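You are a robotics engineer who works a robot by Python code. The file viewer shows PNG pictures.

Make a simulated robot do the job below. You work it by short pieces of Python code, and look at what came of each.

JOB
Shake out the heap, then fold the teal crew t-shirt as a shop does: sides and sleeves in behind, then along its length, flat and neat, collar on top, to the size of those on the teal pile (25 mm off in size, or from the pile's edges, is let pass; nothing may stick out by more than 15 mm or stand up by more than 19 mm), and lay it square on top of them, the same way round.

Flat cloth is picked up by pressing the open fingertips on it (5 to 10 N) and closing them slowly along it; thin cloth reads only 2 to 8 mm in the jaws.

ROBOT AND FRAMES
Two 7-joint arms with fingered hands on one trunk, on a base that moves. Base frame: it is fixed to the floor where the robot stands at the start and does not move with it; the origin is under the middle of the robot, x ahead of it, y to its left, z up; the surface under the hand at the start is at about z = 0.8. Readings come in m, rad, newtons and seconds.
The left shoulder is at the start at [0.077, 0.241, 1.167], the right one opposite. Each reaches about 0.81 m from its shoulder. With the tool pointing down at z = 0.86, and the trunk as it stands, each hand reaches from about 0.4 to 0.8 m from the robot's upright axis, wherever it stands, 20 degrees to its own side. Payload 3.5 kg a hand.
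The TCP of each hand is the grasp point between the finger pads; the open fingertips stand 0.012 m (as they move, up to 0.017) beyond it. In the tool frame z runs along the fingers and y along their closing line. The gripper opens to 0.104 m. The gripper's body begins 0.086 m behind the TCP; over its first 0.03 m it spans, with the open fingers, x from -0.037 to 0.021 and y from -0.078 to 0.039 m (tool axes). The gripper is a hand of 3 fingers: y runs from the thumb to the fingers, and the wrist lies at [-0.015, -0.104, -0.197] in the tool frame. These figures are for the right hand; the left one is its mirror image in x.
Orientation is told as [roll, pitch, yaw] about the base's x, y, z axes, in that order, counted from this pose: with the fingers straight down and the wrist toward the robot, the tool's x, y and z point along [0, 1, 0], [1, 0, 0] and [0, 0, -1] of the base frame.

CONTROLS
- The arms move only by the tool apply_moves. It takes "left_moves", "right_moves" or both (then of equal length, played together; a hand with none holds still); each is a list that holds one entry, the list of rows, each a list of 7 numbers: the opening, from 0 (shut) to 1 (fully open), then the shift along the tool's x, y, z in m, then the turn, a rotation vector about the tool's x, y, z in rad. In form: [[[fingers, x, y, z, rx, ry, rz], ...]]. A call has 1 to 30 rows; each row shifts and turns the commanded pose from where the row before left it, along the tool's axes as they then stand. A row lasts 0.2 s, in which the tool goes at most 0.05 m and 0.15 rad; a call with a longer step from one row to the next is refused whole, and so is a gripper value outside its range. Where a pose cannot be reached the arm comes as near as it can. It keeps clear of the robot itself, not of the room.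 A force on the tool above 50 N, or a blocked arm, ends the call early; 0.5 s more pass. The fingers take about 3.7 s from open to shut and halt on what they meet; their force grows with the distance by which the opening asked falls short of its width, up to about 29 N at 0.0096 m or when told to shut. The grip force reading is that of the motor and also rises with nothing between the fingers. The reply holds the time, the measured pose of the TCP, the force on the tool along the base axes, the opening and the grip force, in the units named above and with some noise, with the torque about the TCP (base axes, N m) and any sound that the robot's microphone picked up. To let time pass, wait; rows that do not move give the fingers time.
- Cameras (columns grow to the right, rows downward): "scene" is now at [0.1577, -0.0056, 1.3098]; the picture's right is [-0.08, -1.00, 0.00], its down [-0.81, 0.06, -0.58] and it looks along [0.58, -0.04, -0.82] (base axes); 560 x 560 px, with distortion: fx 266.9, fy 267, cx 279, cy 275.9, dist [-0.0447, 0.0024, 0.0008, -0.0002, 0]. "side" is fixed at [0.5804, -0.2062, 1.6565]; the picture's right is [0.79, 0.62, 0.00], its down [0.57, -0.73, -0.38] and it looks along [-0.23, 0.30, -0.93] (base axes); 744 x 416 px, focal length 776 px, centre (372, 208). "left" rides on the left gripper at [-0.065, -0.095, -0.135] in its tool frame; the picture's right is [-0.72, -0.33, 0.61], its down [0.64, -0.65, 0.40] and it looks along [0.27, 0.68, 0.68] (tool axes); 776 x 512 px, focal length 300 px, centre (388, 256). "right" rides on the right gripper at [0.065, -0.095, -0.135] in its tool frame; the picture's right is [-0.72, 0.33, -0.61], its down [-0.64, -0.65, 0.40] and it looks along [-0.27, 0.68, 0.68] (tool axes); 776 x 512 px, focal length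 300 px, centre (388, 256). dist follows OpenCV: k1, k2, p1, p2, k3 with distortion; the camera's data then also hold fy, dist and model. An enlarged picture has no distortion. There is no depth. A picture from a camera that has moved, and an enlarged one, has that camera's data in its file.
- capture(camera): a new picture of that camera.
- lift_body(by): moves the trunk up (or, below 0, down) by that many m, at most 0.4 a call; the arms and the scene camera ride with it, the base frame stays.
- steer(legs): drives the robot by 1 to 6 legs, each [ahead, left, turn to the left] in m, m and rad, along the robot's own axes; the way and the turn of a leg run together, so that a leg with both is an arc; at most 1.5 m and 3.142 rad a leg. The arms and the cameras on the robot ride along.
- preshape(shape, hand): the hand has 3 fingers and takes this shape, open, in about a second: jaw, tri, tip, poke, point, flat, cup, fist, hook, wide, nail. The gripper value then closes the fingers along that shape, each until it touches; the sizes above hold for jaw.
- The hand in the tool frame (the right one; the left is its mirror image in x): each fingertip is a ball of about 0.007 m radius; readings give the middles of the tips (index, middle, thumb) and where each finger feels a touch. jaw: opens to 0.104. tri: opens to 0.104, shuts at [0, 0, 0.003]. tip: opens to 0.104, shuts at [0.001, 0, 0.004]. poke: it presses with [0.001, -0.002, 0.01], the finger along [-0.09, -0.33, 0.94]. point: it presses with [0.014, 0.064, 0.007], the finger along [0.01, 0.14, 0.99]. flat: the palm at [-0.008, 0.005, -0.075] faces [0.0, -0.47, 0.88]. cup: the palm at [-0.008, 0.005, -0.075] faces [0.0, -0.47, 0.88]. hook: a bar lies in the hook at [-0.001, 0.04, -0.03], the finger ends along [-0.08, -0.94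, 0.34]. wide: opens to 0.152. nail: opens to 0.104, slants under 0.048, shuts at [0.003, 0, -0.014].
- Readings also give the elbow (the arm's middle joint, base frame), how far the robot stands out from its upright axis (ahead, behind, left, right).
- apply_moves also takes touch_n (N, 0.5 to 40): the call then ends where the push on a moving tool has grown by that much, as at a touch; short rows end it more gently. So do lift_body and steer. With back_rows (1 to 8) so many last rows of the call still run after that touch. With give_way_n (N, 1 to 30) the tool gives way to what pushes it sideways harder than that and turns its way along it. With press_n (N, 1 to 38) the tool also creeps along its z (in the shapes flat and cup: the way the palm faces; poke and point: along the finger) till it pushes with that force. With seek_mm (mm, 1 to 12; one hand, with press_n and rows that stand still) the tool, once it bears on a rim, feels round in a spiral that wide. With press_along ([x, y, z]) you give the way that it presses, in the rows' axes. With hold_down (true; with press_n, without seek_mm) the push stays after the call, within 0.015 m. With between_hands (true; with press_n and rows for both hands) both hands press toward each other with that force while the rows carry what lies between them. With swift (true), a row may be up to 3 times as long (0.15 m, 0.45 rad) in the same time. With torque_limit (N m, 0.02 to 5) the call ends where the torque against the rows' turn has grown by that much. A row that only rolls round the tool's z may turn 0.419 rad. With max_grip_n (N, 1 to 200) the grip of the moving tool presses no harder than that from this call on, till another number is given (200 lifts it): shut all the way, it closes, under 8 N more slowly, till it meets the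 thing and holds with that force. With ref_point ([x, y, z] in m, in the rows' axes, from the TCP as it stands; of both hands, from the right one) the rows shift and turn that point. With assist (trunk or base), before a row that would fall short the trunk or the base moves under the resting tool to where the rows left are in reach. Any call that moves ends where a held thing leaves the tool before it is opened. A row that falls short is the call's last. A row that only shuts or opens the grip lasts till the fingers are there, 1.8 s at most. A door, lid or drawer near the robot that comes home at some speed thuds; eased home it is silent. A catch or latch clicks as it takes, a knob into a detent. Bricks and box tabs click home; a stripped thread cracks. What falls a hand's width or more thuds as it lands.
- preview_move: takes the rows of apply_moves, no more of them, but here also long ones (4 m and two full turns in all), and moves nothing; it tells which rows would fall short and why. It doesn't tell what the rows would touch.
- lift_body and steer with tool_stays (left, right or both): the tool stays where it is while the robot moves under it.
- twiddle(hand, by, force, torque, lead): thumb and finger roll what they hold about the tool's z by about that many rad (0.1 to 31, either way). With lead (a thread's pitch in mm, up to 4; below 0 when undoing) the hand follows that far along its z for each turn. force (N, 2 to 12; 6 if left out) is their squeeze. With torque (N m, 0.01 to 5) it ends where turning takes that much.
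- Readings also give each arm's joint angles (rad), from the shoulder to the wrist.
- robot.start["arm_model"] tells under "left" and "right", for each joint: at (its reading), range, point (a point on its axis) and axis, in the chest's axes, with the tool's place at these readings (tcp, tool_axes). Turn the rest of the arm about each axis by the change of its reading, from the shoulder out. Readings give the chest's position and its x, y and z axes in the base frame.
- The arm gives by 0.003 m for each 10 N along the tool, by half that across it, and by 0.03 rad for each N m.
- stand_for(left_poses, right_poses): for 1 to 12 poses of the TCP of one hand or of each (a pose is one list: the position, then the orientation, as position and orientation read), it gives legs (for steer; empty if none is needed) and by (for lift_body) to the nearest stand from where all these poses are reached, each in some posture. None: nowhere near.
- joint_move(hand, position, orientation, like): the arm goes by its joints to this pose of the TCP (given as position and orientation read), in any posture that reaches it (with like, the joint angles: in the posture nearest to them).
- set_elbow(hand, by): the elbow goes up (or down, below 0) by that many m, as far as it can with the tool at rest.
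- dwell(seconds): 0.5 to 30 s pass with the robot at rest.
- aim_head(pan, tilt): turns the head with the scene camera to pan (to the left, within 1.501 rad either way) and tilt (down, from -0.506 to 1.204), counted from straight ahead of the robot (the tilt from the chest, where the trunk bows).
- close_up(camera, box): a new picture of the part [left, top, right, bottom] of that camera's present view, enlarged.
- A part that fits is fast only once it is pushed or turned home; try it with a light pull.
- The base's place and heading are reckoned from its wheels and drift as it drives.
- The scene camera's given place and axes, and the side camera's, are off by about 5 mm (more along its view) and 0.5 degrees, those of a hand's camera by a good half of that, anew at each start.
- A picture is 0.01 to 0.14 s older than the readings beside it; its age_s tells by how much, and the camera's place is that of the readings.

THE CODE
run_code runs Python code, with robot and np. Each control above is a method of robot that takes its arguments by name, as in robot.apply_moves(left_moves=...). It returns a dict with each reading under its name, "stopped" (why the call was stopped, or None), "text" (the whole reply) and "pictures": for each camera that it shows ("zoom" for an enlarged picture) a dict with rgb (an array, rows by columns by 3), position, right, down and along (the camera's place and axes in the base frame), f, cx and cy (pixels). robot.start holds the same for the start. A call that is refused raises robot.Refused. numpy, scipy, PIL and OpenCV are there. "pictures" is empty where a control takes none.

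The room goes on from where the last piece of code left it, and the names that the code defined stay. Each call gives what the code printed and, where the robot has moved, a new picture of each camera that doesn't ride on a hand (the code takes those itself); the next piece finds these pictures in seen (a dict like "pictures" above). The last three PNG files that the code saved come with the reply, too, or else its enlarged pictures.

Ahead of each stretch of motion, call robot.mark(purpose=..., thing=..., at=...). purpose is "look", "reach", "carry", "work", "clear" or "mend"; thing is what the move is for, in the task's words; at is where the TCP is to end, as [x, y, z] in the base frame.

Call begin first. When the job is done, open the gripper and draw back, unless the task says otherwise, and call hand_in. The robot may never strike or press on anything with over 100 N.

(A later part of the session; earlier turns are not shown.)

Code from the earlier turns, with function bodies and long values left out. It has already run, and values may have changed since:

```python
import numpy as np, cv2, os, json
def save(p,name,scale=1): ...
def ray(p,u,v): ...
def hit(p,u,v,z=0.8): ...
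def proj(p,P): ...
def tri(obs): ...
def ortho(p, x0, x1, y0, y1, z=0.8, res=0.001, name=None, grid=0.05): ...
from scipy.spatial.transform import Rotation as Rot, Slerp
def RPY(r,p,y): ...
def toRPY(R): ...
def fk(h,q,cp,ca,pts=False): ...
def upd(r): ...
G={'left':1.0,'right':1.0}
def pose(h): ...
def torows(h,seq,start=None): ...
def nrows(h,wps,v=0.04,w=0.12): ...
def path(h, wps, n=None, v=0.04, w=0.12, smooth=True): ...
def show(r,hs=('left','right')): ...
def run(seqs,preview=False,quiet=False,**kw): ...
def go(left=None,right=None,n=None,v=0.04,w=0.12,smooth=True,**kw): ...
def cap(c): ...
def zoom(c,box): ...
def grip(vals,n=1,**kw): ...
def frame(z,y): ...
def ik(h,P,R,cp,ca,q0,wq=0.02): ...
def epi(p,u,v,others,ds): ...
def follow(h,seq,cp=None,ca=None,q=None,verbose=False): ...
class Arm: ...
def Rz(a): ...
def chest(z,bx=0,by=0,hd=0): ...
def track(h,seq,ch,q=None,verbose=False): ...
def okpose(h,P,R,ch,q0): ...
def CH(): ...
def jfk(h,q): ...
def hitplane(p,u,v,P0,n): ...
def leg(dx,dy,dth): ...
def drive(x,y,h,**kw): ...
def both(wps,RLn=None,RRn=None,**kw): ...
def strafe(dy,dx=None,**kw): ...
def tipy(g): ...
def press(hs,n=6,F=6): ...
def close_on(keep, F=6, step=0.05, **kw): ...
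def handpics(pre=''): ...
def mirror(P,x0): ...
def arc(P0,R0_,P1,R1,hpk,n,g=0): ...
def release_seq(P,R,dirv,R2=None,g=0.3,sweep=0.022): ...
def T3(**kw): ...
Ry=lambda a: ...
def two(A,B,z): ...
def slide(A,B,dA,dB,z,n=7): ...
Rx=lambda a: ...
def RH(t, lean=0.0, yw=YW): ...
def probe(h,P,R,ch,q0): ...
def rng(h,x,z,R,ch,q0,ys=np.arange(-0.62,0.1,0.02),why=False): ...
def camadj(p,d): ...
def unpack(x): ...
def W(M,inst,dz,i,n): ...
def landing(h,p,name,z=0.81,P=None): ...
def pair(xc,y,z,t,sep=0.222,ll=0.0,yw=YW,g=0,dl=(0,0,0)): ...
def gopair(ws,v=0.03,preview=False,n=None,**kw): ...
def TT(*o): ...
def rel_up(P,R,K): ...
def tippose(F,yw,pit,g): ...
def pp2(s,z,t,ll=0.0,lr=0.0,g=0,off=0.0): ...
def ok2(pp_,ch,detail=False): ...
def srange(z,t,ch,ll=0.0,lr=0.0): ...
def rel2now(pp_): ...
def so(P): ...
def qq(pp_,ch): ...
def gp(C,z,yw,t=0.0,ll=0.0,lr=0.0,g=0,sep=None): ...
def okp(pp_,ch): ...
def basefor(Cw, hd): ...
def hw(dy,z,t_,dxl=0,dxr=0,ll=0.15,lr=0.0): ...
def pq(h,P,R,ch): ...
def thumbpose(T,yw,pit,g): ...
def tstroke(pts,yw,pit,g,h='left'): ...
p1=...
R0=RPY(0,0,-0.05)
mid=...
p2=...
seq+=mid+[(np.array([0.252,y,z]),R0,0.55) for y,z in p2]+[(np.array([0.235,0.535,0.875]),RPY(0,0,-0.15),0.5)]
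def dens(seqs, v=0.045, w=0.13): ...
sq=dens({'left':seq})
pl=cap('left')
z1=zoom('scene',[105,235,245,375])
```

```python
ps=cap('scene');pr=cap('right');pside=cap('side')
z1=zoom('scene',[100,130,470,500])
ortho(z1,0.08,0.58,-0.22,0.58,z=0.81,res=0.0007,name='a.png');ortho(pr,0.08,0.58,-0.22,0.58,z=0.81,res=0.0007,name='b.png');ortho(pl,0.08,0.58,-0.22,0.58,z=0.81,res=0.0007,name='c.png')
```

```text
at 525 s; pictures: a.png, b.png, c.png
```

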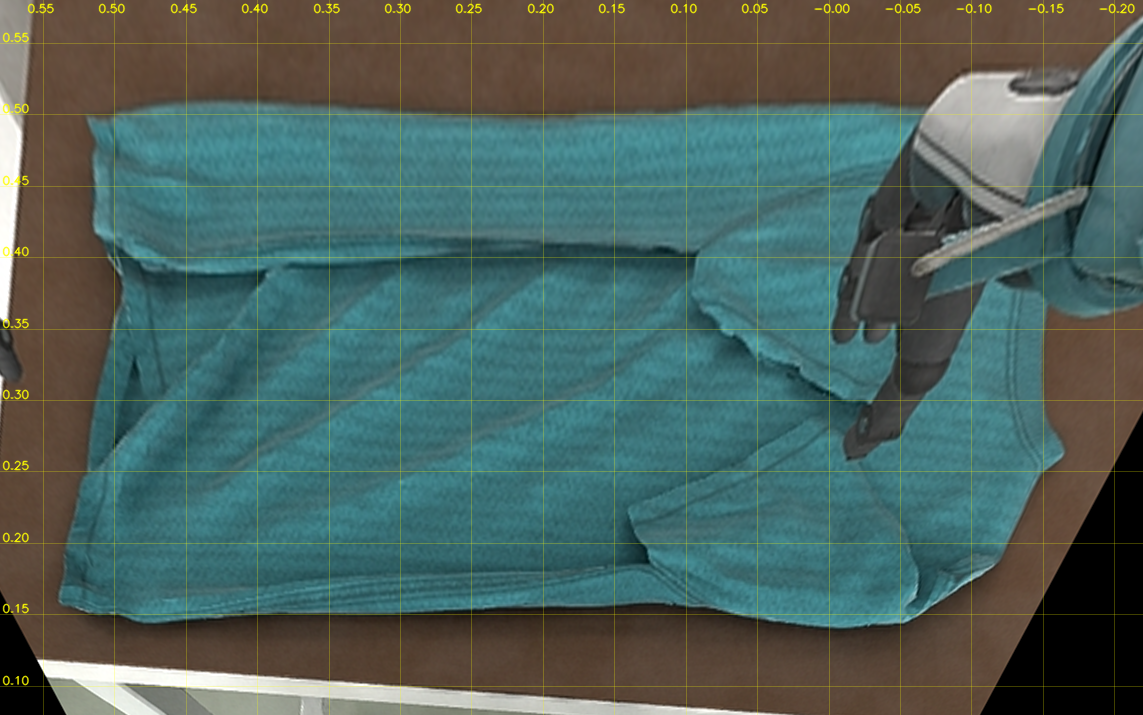

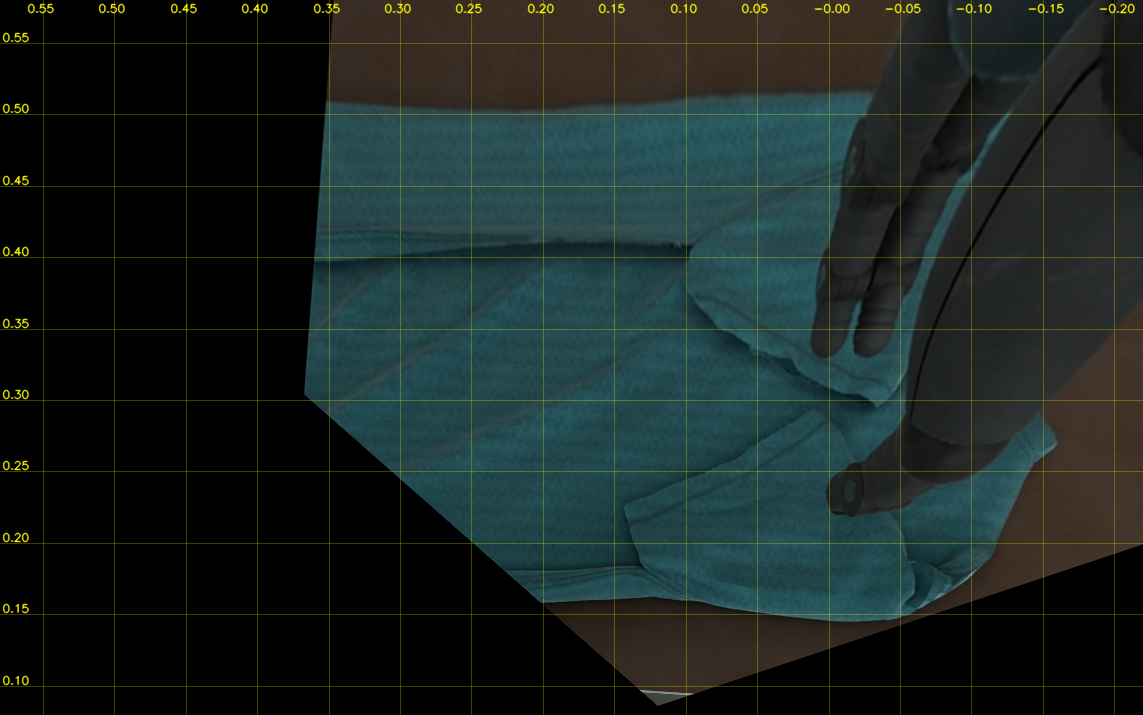

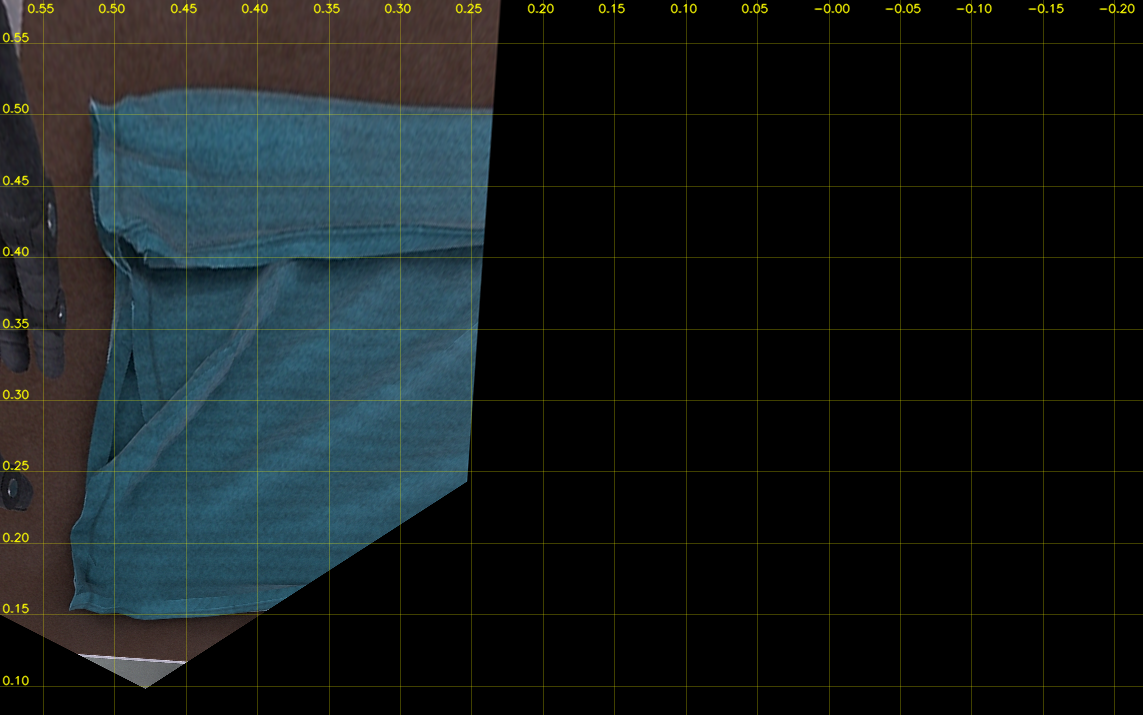

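```python
robot.mark(purpose='mend',thing='teal t-shirt: far sleeve in, then pinch near sleeve and near hem corner',at=[0.255,0.075,0.815])
pts=[[0.30,-0.01,0.87],[0.330,-0.02,0.84],[0.333,-0.021,0.822],[0.333,-0.021,0.8125],[0.325,-0.02,0.8122],[0.317,-0.019,0.8122],[0.309,-0.018,0.8122],[0.301,-0.017,0.8122],[0.300,-0.017,0.822],[0.296,-0.01,0.842]]
sR=[thumbpose(p,0.1,-0.3,0.45) for p in pts]
sR[0]=thumbpose(pts[0],0.05,-0.2,0.45)
sR+=[(np.array([0.285,0.025,0.865]),RPY(0,-0.17,0.14),0.45),(np.array([0.255,0.06,0.865]),RPY(0,-0.05,0.18),0.45),(np.array([0.245,0.07,0.855]),RPY(0,0,0.2),0.45)]
Lt=(np.array([0.166,0.503,0.85]),RPY(0,0,-0.15),0.45)
sL=path('left',[Lt],len(sR))
sq=dens({'left':sL,'right':sR})
for h in sq: print(h,track(h,sq[h],CH()))
print(pq('left',[0.166,0.503,0.81],RPY(0,0,-0.15),CH()),pq('right',[0.255,0.075,0.81],RPY(0,0,0.2),CH()),pq('right',[0.42,0.03,0.82],RPY(0,0,0.2),CH()))
r=run(sq)
pl=cap('left');pr=cap('right');pside=cap('side')
landing('left',pl,'a.png',z=0.805);landing('right',pr,'b.png',z=0.81);ortho(pside,0.08,0.58,-0.22,0.30,z=0.81,res=0.0007,name='c.png')
```

```text
left (array([ 0.5926,  1.1712, -0.4725,  2.3616,  0.8151, -1.3122,  0.7721]), np.float64(0.0002901307161135555), np.float64(0.1517166914086725))
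right (array([ 1.646 ,  0.8334, -1.5974,  2.0885, -2.315 ,  1.2237, -1.9415]), np.float64(0.00029054255004734873), np.float64(0.42477943803278206))
(2.32, 0.0003, 0.2, 0.29) (2.0, 0.0, 0.48, 0.38) (1.17, 0.0001, 0.55, 0.53)
t 529.4 stopped: None
left [0.1658, 0.5023, 0.8489] [0.0, 0.005, -0.148] F [0.3, 0.5, 0.2] w 0.0474 gf 0.0 q [0.394, 0.723, -0.065, 2.365, 0.688, -1.665, 0.417]
right [0.2444, 0.0701, 0.8549] [-0.002, 0.003, 0.199] F [-0.4, -0.7, -0.3] w 0.047 gf 0.1 q [2.021, 0.768, -2.037, 2.093, -2.253, 1.019, -1.737]
  > left joints allow a turn about the tool's z of: [3.84, -0.524]
  > right joints allow a turn about the tool's z of: [5.411, -0.524]
  > stops so far: 2
at 529 s; pictures: scene, side, a.png, b.png, c.png
```

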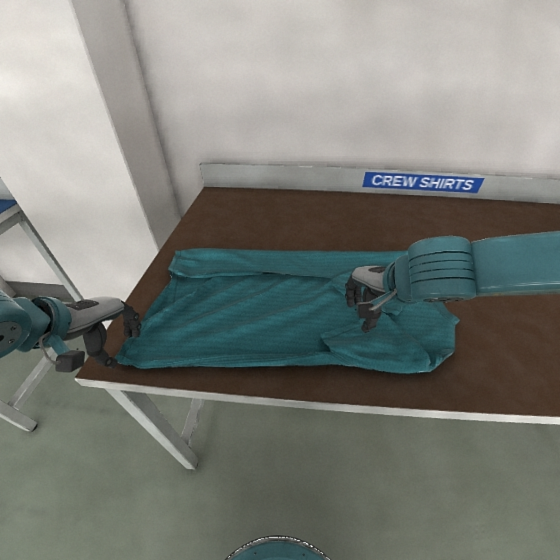

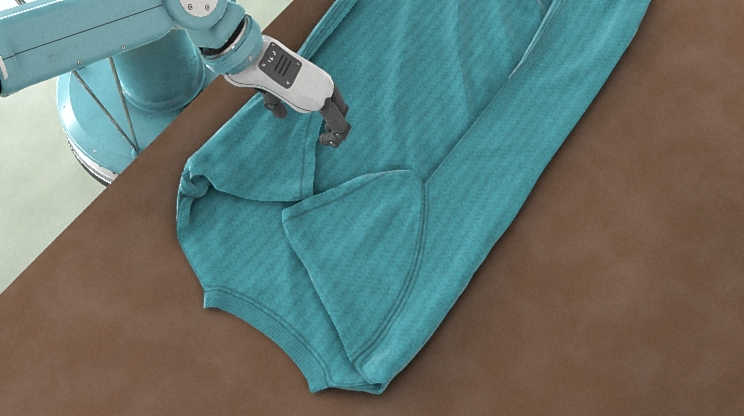

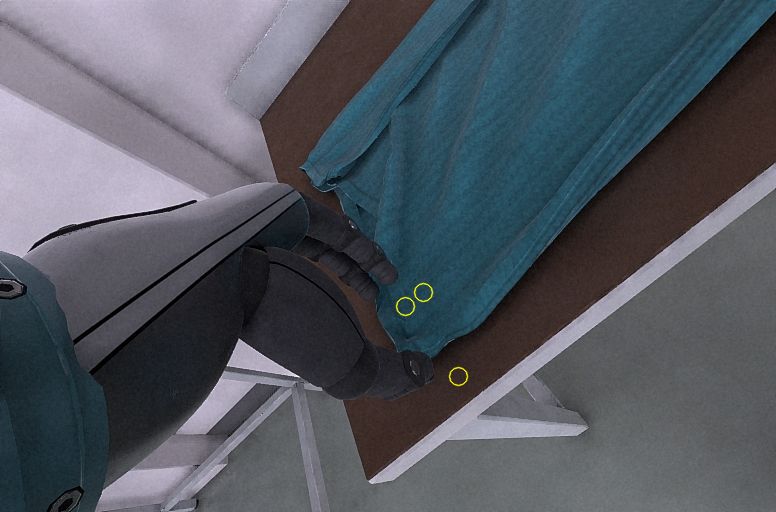

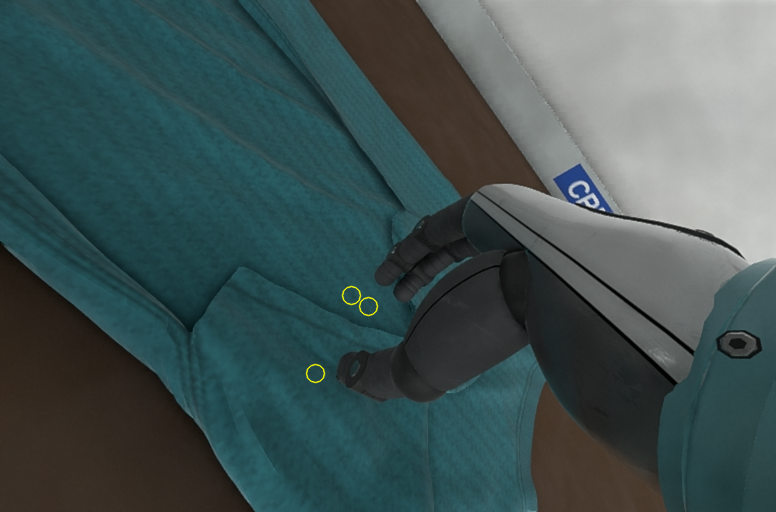

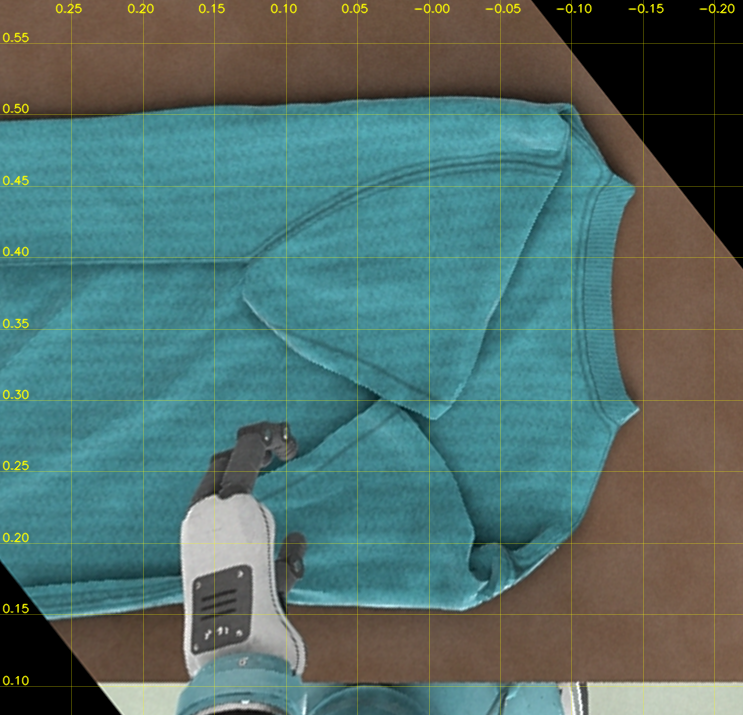

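```python
go(left=[(np.array([0.165,0.506,0.819]),RPY(0,0.03,-0.15),0.45)],right=[(np.array([0.247,0.068,0.821]),RPY(0,0,0.2),0.45)],n=3,quiet=True)
press(['left','right'],n=6,F=5)
close_on({'left':0,'right':0.7},F=5)
pl=cap('left');pr=cap('right');save(pl,'a.png',1.1);save(pr,'b.png',1.1)
```

```text
t 531.8 stopped: None
left [0.1658, 0.5066, 0.8151] [-0.002, 0.021, -0.157] F [0.2, 1.4, 4.0] w 0.0474 gf 0.1 q [0.309, 0.716, -0.073, 2.311, 0.646, -1.56, 0.37]
right [0.2466, 0.0681, 0.8145] [0.0, 0.005, 0.197] F [-1.1, -0.3, 5.7] w 0.0474 gf 0.1 q [1.918, 0.752, -2.058, 2.046, -2.372, 0.979, -1.693]
  > left_mean force: [0.06, 0.61, 2.41]
  > right_mean force: [-0.64, -0.16, 2.46]
  > left joints allow a turn about the tool's z of: [3.84, -0.698]
  > right joints allow a turn about the tool's z of: [5.411, -0.524]
  > stops so far: 2
t 534.5 stopped: None
left [0.1658, 0.506, 0.8145] [-0.004, 0.019, -0.159] F [1.9, -0.2, 7.3] w 0.0 gf 17.2 q [0.307, 0.716, -0.073, 2.307, 0.646, -1.555, 0.368]
right [0.2621, 0.0709, 0.8127] [0.002, -0.002, 0.199] F [-3.9, -0.6, 6.3] w 0.0074 gf 28.4 q [1.906, 0.724, -2.049, 1.979, -2.356, 0.949, -1.719]
  > left_mean force: [1.66, 0.08, 5.0]
  > right_mean force: [-3.92, 0.28, 5.75]
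  > left joints allow a turn about the tool's z of: [3.84, -0.698]
  > right joints allow a turn about the tool's z of: [5.411, -0.524]
  > stops so far: 2
at 535 s; pictures: scene, side, a.png, b.png
```

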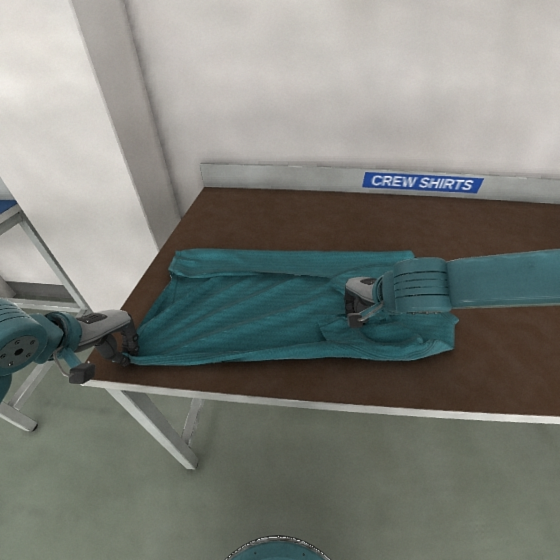

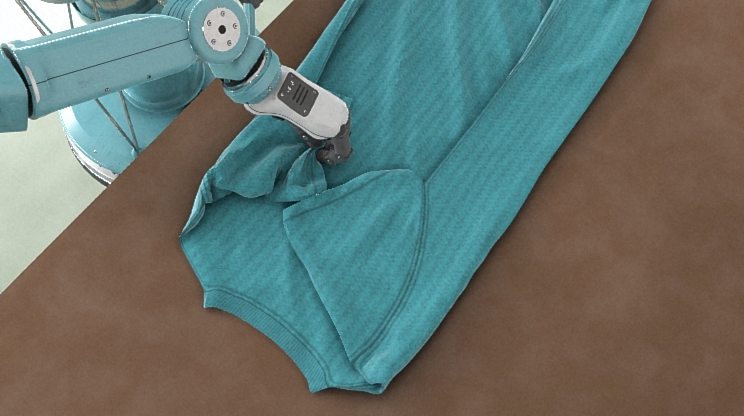

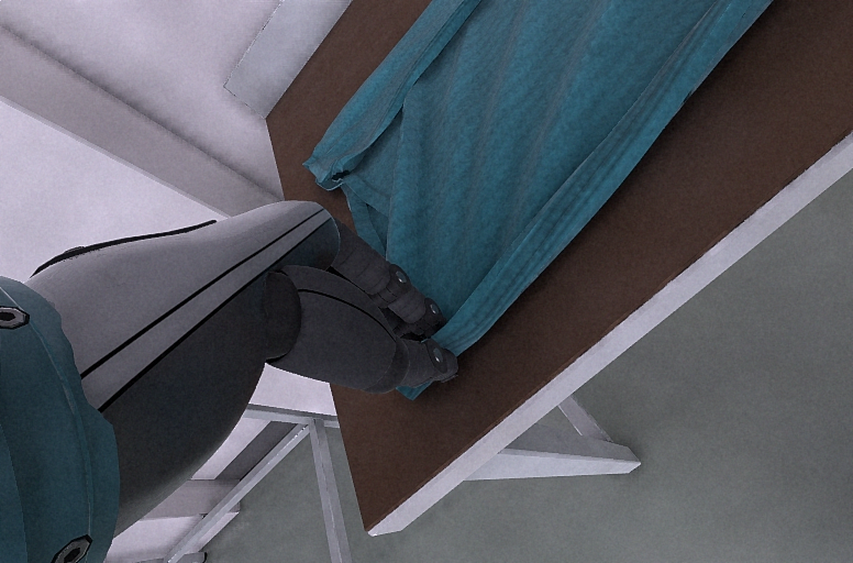

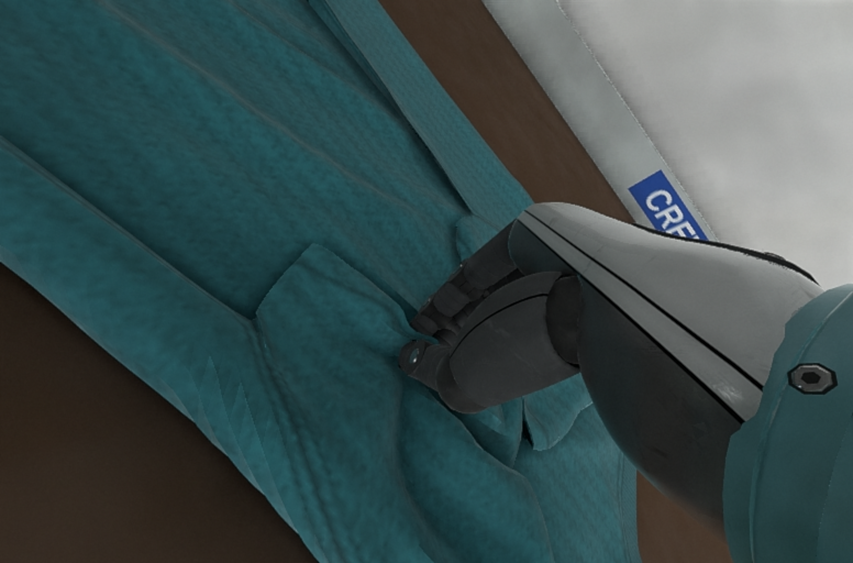

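```python
robot.mark(purpose='mend',thing='teal t-shirt: fold the near side and sleeve in again',at=[0.42,0.03,0.825])
PL0,RL0=pose('left');PR0,RR0=pose('right')
r=go(left=[(PL0+[0.004,-0.002,0.02],RL0,0),(PL0+[0.025,-0.008,0.05],RL0,0)],right=[(PR0+[0.002,-0.001,0.02],RR0,0),(PR0+[0.012,-0.006,0.05],RR0,0)],n=4)
pl=cap('left');pr=cap('right');save(pl,'a.png',1.1);save(pr,'b.png',1.1);z1=zoom('scene',[290,240,470,400]);save(z1,'c.png',1.4)
```

```text
t 536.0 stopped: None
left [0.1902, 0.4981, 0.862] [-0.003, 0.028, -0.159] F [-0.7, 0.2, -0.3] w 0.0 gf 29.2 q [0.548, 0.7, -0.136, 2.269, 0.714, -1.716, 0.405]
right [0.2751, 0.0647, 0.8601] [0.0, 0.0, 0.197] F [-1.0, 0.1, -0.3] w 0.0044 gf 29.7 q [2.012, 0.75, -2.012, 1.972, -2.189, 0.967, -1.841]
  > left joints allow a turn about the tool's z of: [3.665, -0.524]
  > right joints allow a turn about the tool's z of: [5.585, -0.524]
  > stops so far: 2
at 536 s; pictures: scene, side, a.png, b.png, c.png
```

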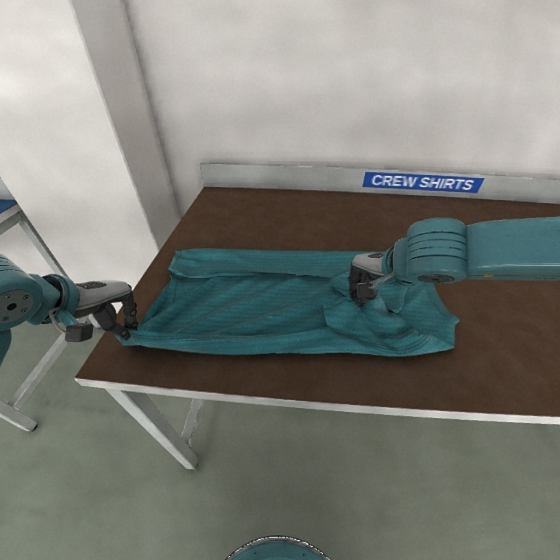

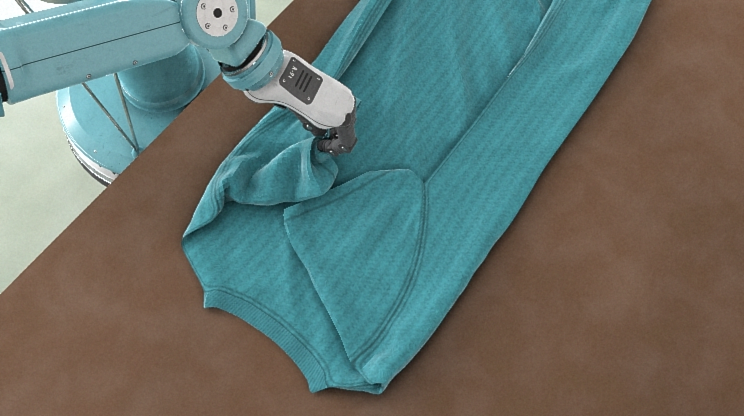

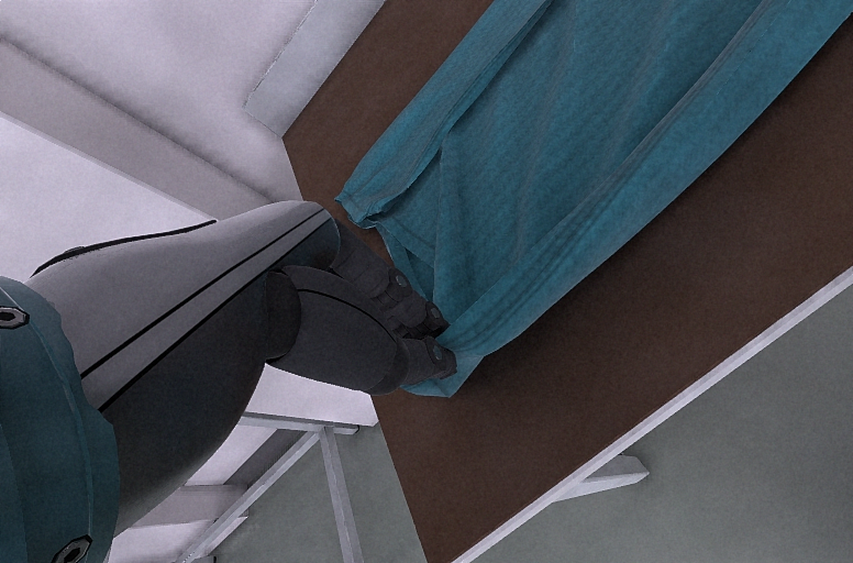

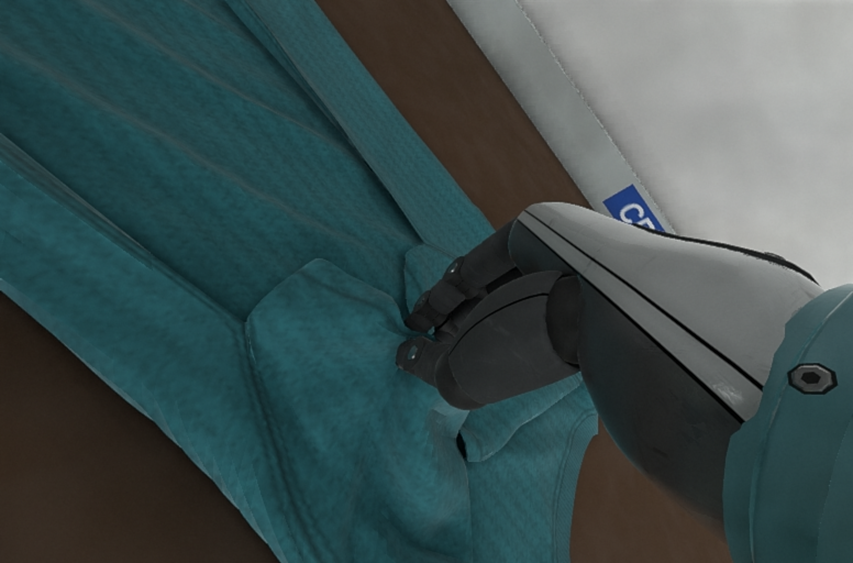

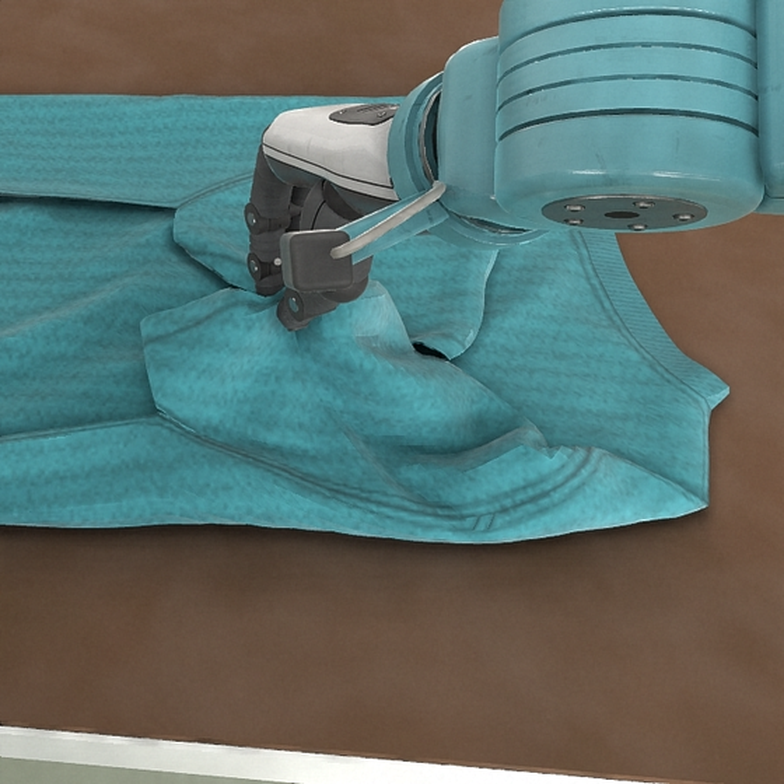

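```python
RL1=RPY(0,-0.25,-0.1);RR1=RPY(0,-0.25,0.15)
r=go(left=[(np.array([0.245,0.488,0.875]),RPY(0,-0.1,-0.13),0),(np.array([0.285,0.481,0.858]),RL1,0),(np.array([0.303,0.478,0.835]),RL1,0)],right=[(np.array([0.325,0.042,0.872]),RPY(0,-0.1,0.18),0),(np.array([0.358,0.027,0.858]),RR1,0),(np.array([0.372,0.022,0.84]),RR1,0)],v=0.02)
pl=cap('left');pr=cap('right');pside=cap('side');z1=zoom('scene',[100,130,470,500])
ortho(z1,0.13,0.58,-0.22,0.58,z=0.812,res=0.0007,name='a.png');ortho(pside,0.13,0.58,-0.22,0.58,z=0.812,res=0.0007,name='b.png');save(pl,'c.png',1.2)
```

```text
t 538.3 stopped: None
left [0.3029, 0.4785, 0.835] [0.005, -0.253, -0.096] F [-0.2, 0.6, 0.1] w 0.0 gf 29.1 q [0.592, 0.543, -0.276, 1.984, 0.386, -1.279, 0.358]
right [0.3715, 0.0231, 0.8398] [0.002, -0.251, 0.157] F [-0.7, 0.6, 0.6] w 0.0037 gf 28.8 q [1.847, 0.766, -1.991, 1.707, -2.559, 0.731, -1.744]
  > left joints allow a turn about the tool's z of: [3.491, -2.269]
  > right joints allow a turn about the tool's z of: [2.443, -0.524]
  > stops so far: 2
at 538 s; pictures: scene, side, a.png, b.png, c.png
```

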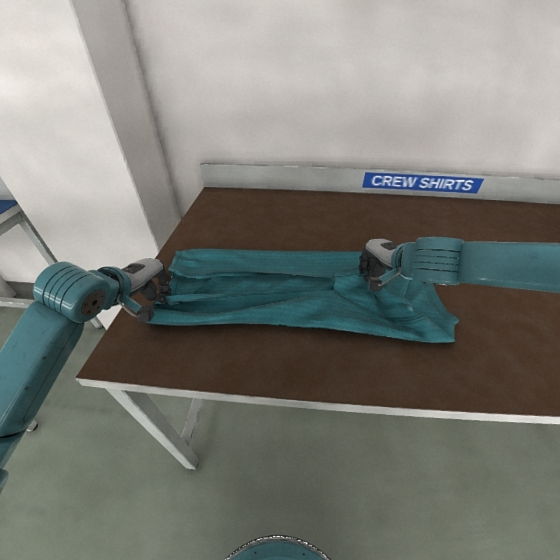

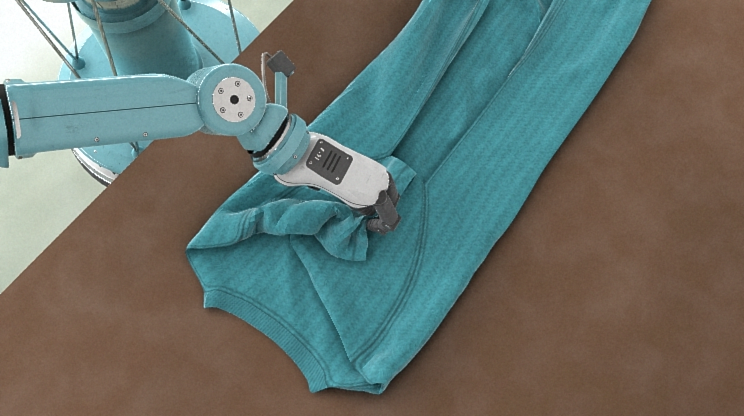

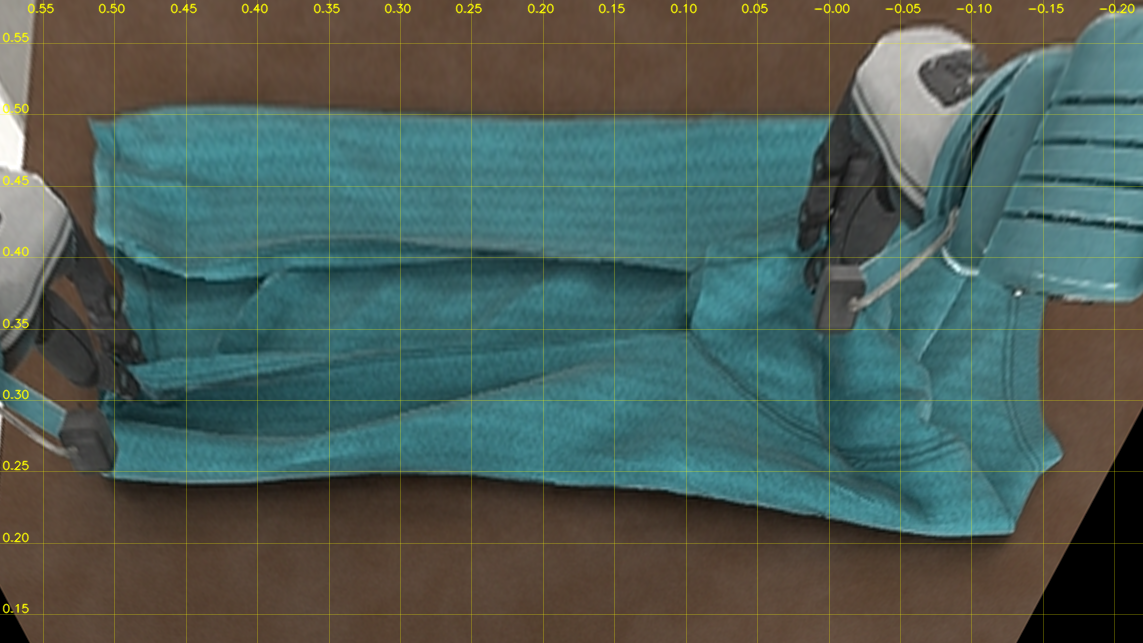

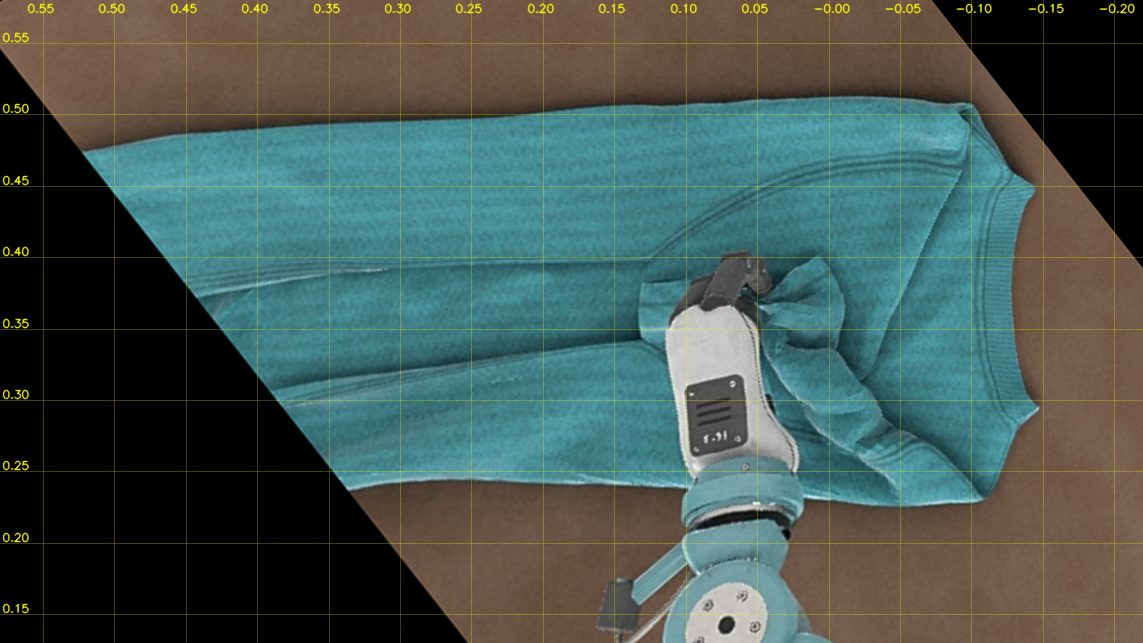

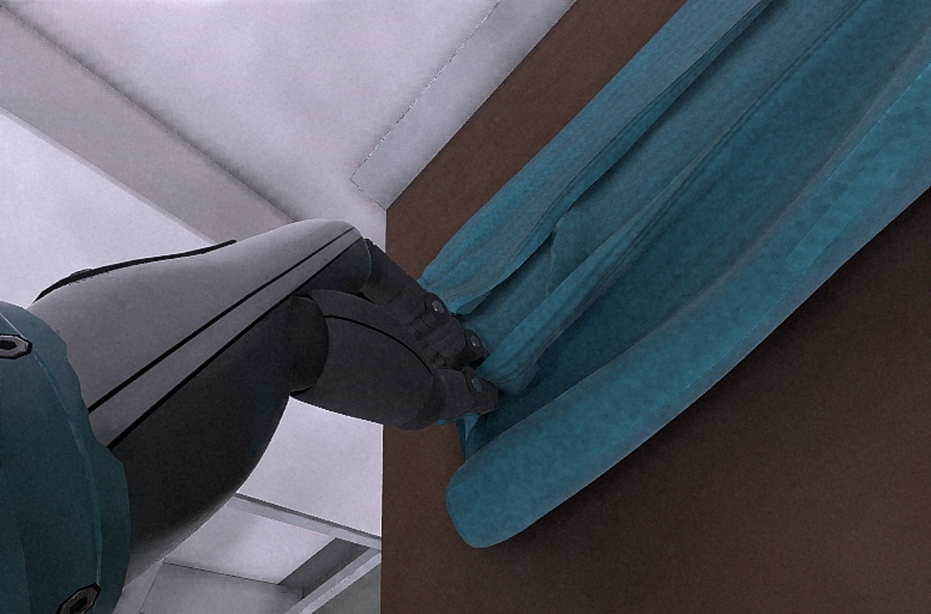

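```python
PL1=np.array([0.305,0.478,0.825]);PR1=np.array([0.376,0.02,0.831])
sL=[(PL1,RL1,0)]+release_seq(PL1,RL1,[1,0,0],R2=RPY(0,-0.1,-0.1),g=0.3,sweep=0.04)
sR=[(PR1,RR1,0)]+release_seq(PR1,RR1,[0.97,-0.1,0],R2=RPY(0,-0.1,0.1),g=0.3,sweep=0.04)
sq=dens({'left':sL,'right':sR})
for h in sq: print(h,track(h,sq[h],CH()))
r=run(sq)
pl=cap('left');pr=cap('right');pside=cap('side');z1=zoom('scene',[100,130,470,500])
ortho(z1,0.13,0.58,-0.22,0.58,z=0.812,res=0.0007,name='a.png');save(pr,'b.png',1.2);save(pl,'c.png',1.2)
```

```text
left (array([ 1.0008,  0.5708, -0.4309,  1.7675,  0.6002, -1.5159,  0.3824]), np.float64(0.00013097345928800766), np.float64(0.49123568032470755))
right (array([ 1.8961,  0.6665, -1.7759,  1.4388, -2.0337,  0.902 , -2.2401]), np.float64(0.00020798913541050248), np.float64(0.7618791043716509))
t 541.1 stopped: None
left [0.3392, 0.4786, 0.905] [-0.004, -0.105, -0.101] F [0.0, 0.4, 0.2] w 0.0318 gf 0.1 q [0.96, 0.485, -0.321, 1.772, 0.531, -1.569, 0.295]
right [0.4095, 0.016, 0.9109] [0.0, -0.099, 0.098] F [-0.5, 0.0, -1.0] w 0.0307 gf 0.1 q [2.061, 0.621, -2.039, 1.438, -1.927, 0.77, -2.162]
  > left joints allow a turn about the tool's z of: [1.92, -1.047]
  > right joints allow a turn about the tool's z of: [1.571, -0.349]
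  > stops so far: 2
at 541 s; pictures: scene, side, a.png, b.png, c.png
```

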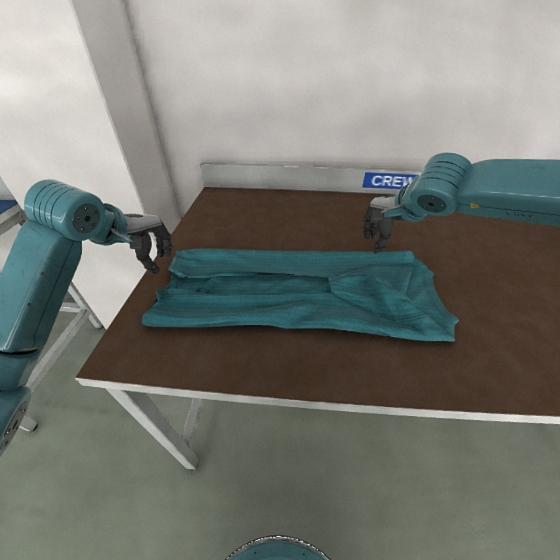

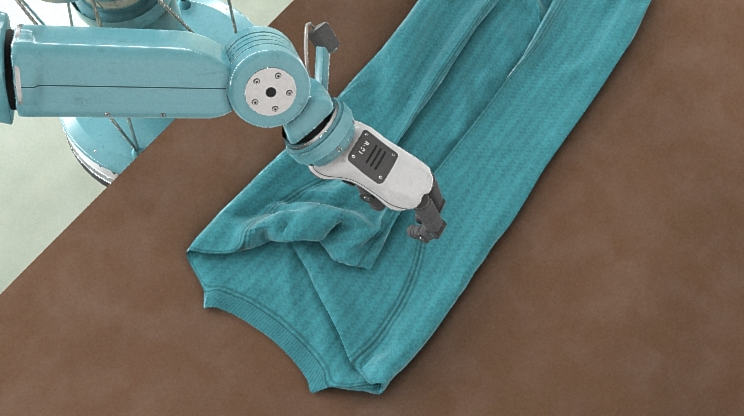

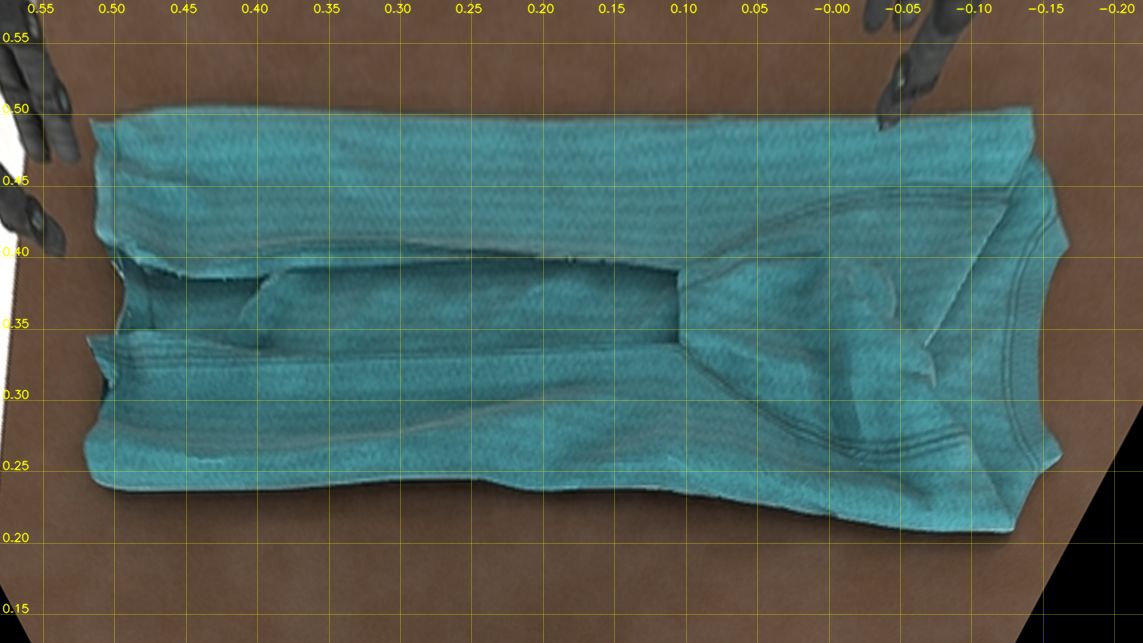

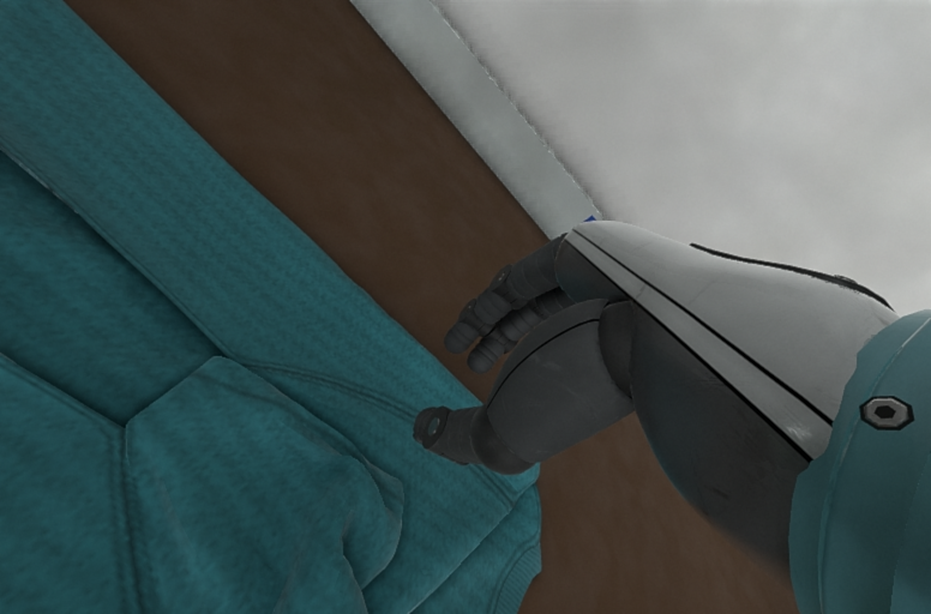

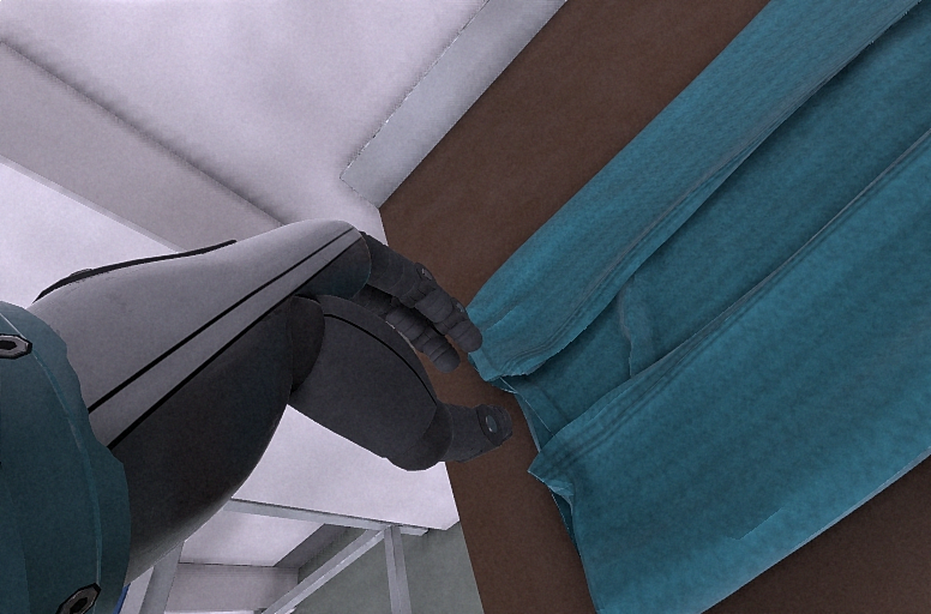

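```python
z1=zoom('scene',[320,225,470,375]);save(z1,'a.png',1.7)
z2=zoom('side',[180,160,420,330]);save(z2,'b.png',1.6)
z3=zoom('right',[150,300,450,512]);save(z3,'c.png',1.5)
```

```text
at 541 s; pictures: a.png, b.png, c.png
```

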